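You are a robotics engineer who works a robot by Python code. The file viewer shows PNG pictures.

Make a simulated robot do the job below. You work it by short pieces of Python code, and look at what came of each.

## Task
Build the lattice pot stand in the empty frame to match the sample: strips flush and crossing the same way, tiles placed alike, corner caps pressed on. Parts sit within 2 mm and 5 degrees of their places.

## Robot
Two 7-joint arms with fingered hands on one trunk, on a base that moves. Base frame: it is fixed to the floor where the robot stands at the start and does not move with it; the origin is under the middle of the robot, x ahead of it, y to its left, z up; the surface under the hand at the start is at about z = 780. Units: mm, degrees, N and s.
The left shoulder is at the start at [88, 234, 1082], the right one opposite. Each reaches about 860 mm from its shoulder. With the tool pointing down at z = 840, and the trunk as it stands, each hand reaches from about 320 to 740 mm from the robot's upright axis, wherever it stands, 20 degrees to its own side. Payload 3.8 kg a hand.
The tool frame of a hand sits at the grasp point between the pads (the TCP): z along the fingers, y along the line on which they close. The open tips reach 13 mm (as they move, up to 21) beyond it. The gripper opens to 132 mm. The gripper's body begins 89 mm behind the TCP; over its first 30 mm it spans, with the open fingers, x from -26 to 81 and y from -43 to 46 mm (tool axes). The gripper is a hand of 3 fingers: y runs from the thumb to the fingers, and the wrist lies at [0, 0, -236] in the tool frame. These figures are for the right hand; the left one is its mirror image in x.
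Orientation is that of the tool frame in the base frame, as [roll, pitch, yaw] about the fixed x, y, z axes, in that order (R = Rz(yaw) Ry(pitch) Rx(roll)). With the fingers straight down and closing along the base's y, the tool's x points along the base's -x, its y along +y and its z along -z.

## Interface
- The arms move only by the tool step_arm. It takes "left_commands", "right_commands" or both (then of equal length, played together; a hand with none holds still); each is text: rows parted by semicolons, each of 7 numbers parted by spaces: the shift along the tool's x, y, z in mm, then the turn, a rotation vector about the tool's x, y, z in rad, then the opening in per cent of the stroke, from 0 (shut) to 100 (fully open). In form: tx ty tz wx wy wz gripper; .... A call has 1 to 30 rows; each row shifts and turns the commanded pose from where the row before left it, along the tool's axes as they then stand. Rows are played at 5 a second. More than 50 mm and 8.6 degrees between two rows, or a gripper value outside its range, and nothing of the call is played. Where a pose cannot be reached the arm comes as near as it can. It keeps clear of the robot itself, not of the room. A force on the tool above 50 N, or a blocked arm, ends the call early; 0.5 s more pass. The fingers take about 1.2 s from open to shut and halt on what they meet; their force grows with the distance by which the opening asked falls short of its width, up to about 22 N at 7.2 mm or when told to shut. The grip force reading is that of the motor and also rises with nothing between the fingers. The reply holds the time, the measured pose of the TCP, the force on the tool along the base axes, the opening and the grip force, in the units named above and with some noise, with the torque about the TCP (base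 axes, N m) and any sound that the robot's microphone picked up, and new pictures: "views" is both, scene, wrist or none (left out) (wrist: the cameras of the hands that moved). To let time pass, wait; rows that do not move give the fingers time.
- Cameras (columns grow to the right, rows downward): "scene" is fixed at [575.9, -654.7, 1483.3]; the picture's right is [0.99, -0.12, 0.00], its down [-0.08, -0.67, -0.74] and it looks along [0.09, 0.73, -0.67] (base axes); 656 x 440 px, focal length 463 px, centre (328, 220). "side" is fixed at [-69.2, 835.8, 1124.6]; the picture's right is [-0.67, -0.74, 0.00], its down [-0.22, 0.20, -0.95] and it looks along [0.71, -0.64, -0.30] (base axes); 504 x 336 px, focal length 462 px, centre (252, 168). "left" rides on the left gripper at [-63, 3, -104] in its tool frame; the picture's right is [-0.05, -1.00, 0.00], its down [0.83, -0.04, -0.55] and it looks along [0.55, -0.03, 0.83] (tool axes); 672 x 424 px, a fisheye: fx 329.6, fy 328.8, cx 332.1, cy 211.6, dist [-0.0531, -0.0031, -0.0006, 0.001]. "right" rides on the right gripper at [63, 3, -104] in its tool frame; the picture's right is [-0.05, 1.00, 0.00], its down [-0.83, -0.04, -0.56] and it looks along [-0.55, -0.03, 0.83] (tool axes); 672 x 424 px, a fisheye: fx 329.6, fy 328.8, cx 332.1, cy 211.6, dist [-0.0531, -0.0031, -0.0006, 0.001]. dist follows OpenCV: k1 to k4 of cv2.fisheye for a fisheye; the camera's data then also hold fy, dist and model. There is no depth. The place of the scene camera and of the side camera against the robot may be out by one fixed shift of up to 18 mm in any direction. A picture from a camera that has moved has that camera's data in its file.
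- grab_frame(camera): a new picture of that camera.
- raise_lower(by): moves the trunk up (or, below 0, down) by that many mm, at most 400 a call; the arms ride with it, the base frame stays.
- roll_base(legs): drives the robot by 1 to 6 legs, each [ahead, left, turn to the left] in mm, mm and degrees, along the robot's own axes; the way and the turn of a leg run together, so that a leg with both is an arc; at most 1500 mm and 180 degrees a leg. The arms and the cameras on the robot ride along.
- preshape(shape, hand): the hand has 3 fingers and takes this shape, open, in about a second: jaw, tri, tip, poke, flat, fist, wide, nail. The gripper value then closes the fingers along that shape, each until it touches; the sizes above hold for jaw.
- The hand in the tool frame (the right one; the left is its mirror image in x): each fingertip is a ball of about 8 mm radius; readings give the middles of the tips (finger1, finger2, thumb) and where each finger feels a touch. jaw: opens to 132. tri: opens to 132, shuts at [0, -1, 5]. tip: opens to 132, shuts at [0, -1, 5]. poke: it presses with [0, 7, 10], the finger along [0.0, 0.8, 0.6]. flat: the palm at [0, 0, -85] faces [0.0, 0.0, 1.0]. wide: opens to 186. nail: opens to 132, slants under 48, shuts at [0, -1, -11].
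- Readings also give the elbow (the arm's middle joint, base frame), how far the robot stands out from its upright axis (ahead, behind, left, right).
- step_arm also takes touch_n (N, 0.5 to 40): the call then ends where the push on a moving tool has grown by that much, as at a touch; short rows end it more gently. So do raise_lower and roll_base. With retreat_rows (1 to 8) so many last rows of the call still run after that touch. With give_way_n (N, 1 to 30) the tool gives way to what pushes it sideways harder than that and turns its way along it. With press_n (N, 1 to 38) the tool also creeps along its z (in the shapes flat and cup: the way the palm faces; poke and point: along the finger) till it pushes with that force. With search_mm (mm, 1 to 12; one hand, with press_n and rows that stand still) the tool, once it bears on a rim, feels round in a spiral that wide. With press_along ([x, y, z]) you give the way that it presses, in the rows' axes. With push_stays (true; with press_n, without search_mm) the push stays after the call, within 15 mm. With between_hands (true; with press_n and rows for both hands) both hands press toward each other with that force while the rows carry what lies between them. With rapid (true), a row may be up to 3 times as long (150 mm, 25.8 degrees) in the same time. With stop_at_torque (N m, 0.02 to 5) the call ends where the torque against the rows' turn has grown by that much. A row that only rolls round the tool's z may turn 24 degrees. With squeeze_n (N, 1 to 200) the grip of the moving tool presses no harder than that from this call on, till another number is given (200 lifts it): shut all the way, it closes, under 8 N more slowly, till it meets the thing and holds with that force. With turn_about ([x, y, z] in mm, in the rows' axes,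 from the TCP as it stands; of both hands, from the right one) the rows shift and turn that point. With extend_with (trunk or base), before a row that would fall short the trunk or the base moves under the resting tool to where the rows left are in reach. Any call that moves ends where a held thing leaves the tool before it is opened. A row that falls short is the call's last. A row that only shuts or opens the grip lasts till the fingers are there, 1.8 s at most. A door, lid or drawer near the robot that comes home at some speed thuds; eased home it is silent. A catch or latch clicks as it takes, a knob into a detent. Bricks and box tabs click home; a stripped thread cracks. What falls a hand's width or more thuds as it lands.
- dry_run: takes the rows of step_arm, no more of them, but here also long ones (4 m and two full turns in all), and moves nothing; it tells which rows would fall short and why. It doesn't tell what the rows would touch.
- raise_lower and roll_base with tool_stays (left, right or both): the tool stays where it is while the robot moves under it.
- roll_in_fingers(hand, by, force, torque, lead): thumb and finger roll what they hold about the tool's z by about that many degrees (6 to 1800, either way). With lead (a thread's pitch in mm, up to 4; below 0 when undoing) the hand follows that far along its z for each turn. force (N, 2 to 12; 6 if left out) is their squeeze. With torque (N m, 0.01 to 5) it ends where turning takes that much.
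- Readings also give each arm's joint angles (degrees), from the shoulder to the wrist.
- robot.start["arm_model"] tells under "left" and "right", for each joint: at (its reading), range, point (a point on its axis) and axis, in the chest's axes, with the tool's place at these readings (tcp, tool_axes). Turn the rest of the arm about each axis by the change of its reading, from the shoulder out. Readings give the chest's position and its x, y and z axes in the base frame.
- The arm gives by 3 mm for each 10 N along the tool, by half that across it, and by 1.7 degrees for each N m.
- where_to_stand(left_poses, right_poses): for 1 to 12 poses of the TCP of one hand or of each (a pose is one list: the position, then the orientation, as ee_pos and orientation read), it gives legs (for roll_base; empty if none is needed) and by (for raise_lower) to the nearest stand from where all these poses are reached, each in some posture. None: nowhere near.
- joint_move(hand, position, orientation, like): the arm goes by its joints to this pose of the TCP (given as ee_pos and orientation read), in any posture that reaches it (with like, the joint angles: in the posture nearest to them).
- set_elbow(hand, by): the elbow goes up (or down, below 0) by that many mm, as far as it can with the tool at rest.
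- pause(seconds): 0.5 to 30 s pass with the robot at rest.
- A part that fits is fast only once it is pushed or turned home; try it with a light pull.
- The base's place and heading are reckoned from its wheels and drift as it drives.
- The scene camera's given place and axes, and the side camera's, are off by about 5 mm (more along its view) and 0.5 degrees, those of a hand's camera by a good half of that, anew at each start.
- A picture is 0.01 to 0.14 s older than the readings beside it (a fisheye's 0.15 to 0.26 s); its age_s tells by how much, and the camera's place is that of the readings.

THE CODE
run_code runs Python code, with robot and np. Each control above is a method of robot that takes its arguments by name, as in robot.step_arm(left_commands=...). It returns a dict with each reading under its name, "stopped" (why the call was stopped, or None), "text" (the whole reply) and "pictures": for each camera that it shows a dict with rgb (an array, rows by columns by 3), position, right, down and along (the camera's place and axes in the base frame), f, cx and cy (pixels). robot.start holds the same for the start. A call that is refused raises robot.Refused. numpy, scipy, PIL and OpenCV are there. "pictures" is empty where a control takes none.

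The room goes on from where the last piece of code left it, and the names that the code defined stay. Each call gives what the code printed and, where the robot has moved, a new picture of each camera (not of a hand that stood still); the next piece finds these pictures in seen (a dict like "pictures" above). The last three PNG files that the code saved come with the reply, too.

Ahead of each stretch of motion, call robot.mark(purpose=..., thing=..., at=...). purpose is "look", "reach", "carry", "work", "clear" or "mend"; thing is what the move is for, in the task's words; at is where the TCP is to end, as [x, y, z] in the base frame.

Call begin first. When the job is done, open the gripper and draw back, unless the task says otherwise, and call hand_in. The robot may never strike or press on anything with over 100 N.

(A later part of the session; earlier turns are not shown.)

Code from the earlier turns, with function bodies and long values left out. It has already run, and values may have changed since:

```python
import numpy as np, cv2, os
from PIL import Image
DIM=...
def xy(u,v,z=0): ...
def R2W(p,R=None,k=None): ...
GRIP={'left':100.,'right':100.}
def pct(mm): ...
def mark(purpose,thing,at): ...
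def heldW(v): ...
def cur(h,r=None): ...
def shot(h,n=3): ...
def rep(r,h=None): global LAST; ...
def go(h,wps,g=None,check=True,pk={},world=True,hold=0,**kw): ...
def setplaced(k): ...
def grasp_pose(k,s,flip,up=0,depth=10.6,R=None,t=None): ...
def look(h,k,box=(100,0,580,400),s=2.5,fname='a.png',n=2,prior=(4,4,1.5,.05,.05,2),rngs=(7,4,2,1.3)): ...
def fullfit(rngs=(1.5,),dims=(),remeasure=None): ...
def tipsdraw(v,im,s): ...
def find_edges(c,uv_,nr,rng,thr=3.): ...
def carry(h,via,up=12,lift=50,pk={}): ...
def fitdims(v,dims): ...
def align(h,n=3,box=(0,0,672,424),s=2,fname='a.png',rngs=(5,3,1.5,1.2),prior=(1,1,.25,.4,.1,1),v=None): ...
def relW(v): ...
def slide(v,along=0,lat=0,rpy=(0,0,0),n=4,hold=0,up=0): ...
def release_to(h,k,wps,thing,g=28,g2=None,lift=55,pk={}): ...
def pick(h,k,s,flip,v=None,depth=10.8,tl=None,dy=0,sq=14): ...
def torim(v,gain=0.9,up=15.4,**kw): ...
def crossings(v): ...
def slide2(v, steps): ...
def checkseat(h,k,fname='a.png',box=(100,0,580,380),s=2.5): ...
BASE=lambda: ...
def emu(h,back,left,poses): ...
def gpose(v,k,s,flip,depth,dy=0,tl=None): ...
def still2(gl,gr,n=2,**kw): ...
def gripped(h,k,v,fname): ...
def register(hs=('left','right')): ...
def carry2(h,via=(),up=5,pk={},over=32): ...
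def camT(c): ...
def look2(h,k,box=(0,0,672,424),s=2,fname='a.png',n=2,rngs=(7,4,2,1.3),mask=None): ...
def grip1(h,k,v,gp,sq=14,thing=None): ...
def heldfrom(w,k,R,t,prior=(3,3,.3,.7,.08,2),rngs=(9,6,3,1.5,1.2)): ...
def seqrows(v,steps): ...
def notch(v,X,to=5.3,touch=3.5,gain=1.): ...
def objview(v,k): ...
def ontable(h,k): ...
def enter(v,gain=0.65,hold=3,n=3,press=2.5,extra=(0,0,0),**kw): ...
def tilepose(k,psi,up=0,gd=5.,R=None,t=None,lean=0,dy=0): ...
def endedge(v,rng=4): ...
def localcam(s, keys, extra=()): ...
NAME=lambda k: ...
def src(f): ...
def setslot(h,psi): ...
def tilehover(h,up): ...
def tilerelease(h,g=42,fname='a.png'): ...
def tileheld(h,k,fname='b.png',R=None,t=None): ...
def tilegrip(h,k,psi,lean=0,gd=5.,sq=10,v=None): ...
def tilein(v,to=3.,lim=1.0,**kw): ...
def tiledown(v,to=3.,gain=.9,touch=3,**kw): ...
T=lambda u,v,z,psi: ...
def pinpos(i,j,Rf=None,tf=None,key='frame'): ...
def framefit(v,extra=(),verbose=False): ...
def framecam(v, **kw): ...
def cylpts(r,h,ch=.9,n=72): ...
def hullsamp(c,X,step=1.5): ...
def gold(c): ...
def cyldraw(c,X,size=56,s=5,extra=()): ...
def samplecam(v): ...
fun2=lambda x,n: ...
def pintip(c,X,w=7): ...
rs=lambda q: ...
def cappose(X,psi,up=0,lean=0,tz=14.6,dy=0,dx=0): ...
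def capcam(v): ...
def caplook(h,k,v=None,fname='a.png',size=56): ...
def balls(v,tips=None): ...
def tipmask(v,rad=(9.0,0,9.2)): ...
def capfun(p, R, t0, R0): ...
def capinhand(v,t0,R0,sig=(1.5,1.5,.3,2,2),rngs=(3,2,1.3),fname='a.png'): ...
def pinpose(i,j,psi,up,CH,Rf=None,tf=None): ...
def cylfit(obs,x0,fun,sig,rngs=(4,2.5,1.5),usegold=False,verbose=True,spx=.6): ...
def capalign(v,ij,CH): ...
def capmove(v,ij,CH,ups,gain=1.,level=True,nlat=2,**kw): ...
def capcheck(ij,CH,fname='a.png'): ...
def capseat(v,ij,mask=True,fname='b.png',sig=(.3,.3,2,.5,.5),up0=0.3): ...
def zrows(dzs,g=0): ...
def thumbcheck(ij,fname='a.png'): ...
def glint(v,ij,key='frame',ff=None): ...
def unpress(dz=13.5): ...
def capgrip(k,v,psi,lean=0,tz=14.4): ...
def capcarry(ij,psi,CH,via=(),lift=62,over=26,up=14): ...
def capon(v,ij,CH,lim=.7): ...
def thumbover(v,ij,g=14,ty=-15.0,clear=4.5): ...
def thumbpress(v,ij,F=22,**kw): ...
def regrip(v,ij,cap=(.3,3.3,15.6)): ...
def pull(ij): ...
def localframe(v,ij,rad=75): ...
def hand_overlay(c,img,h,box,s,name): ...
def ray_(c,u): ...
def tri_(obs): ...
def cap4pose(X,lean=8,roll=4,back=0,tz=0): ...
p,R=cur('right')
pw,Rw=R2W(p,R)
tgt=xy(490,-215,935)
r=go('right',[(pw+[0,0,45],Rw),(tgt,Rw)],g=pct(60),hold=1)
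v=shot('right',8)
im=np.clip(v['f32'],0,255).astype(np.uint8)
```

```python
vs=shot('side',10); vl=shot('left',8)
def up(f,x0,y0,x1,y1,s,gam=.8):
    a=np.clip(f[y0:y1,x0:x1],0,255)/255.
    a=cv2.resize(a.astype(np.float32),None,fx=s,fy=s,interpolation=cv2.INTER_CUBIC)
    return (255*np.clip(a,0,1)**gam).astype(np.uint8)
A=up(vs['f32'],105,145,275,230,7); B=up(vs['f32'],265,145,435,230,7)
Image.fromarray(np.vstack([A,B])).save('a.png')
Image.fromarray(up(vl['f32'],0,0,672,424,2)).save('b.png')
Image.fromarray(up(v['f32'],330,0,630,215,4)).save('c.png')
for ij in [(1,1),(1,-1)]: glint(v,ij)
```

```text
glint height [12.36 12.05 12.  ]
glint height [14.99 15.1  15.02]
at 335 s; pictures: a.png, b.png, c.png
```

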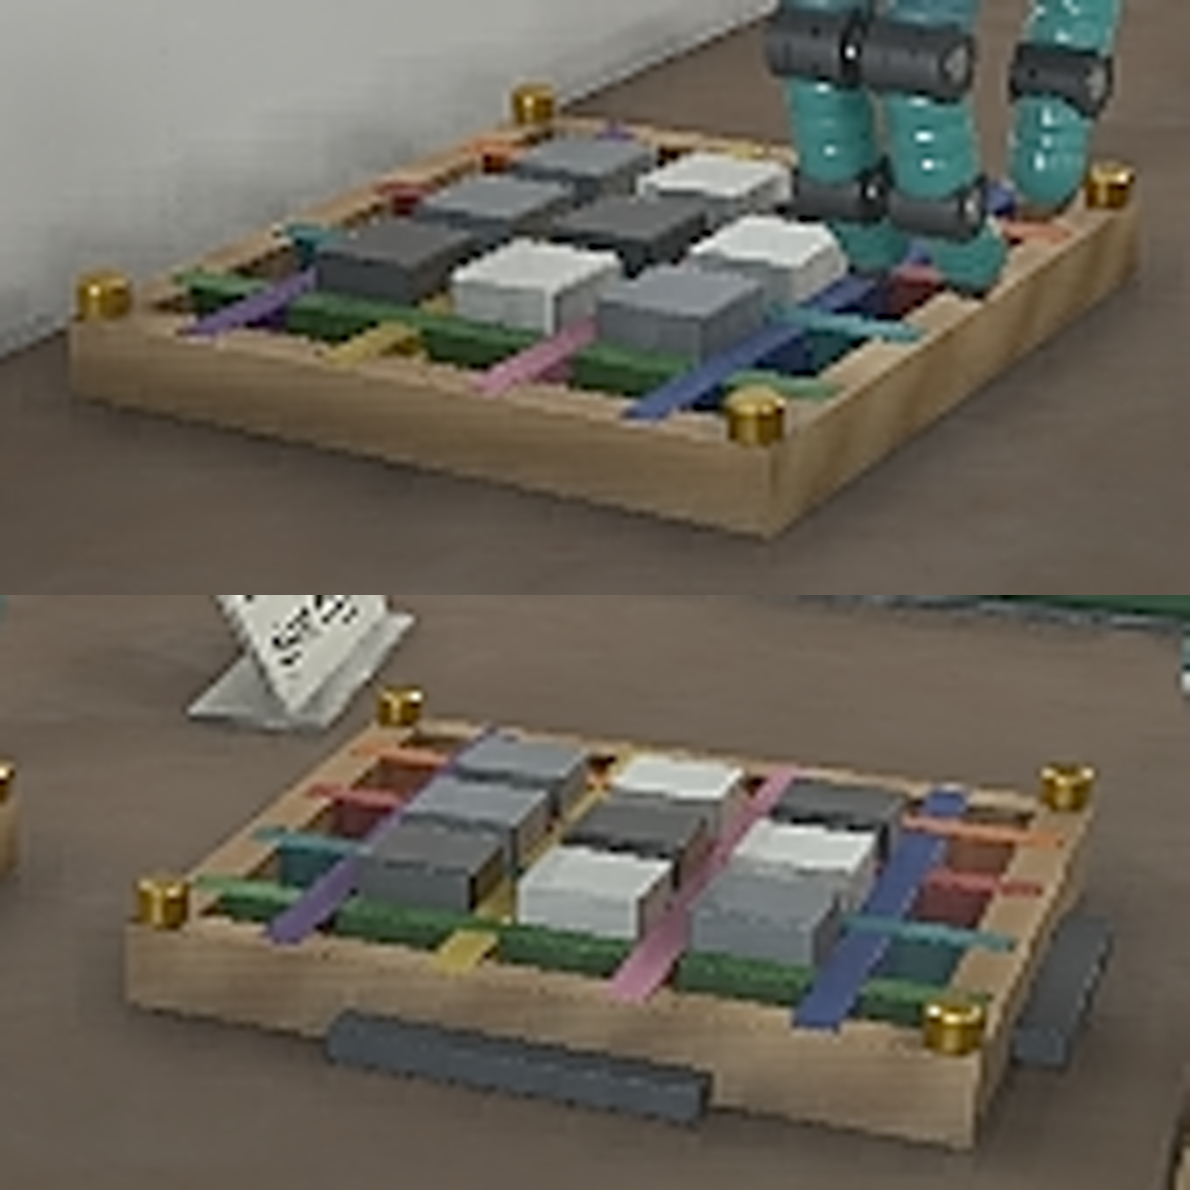

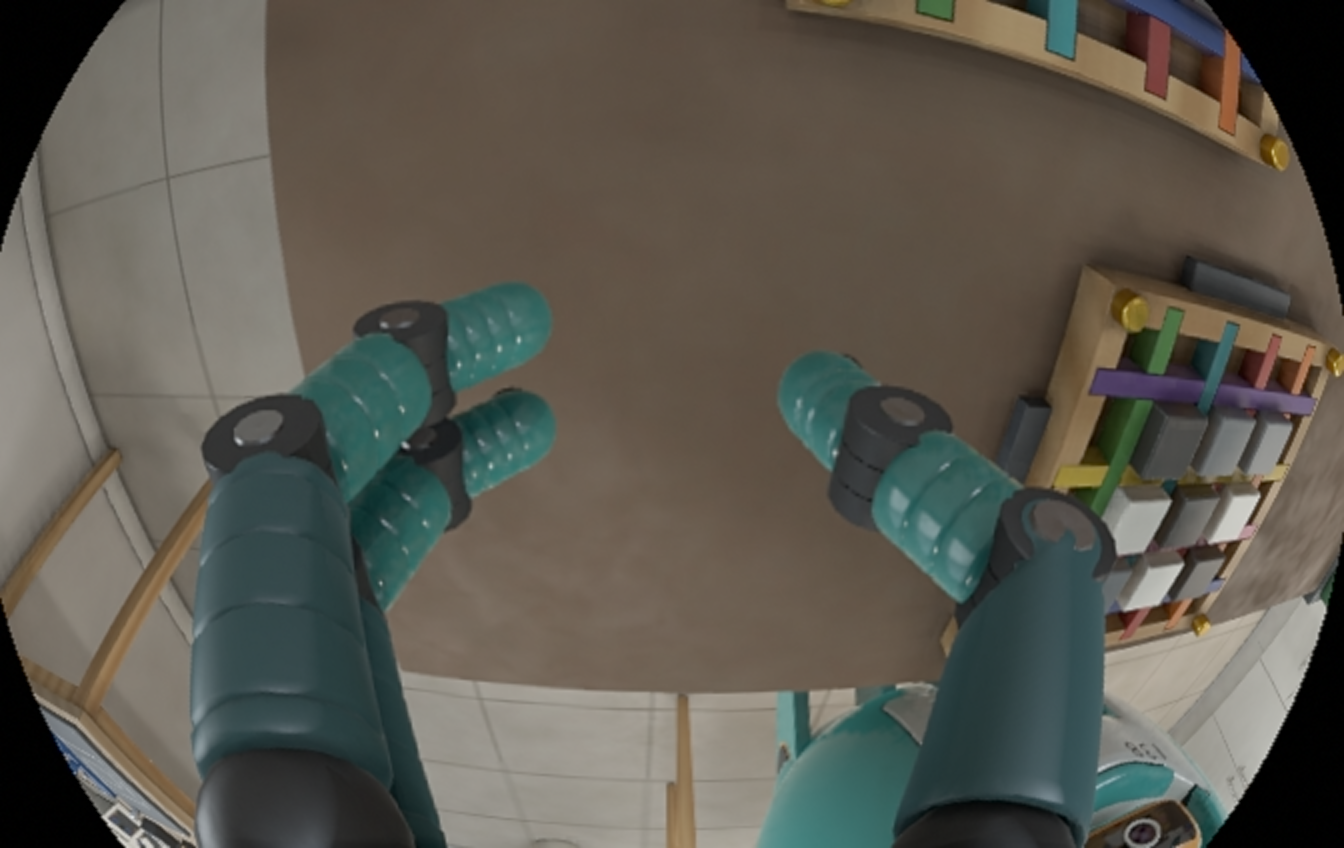

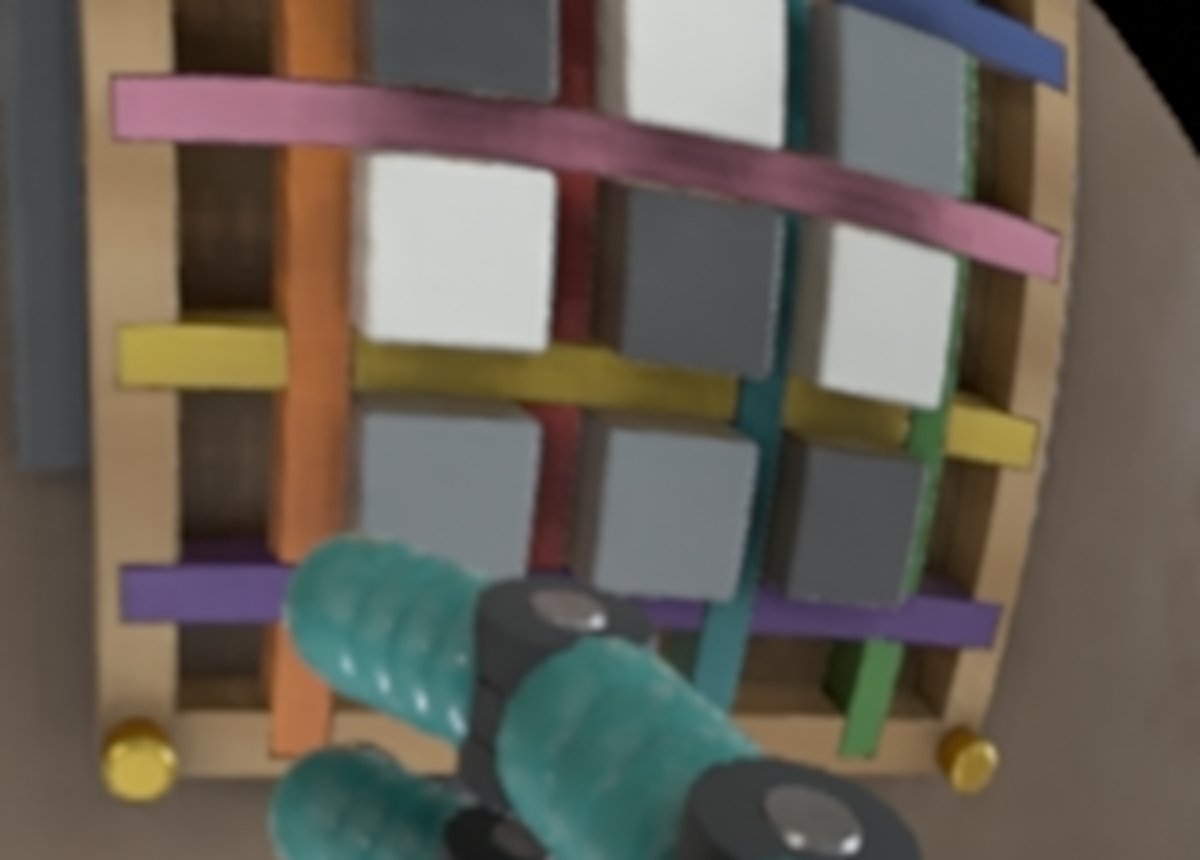

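Request:
hand_in()

```text
Handed in.
```

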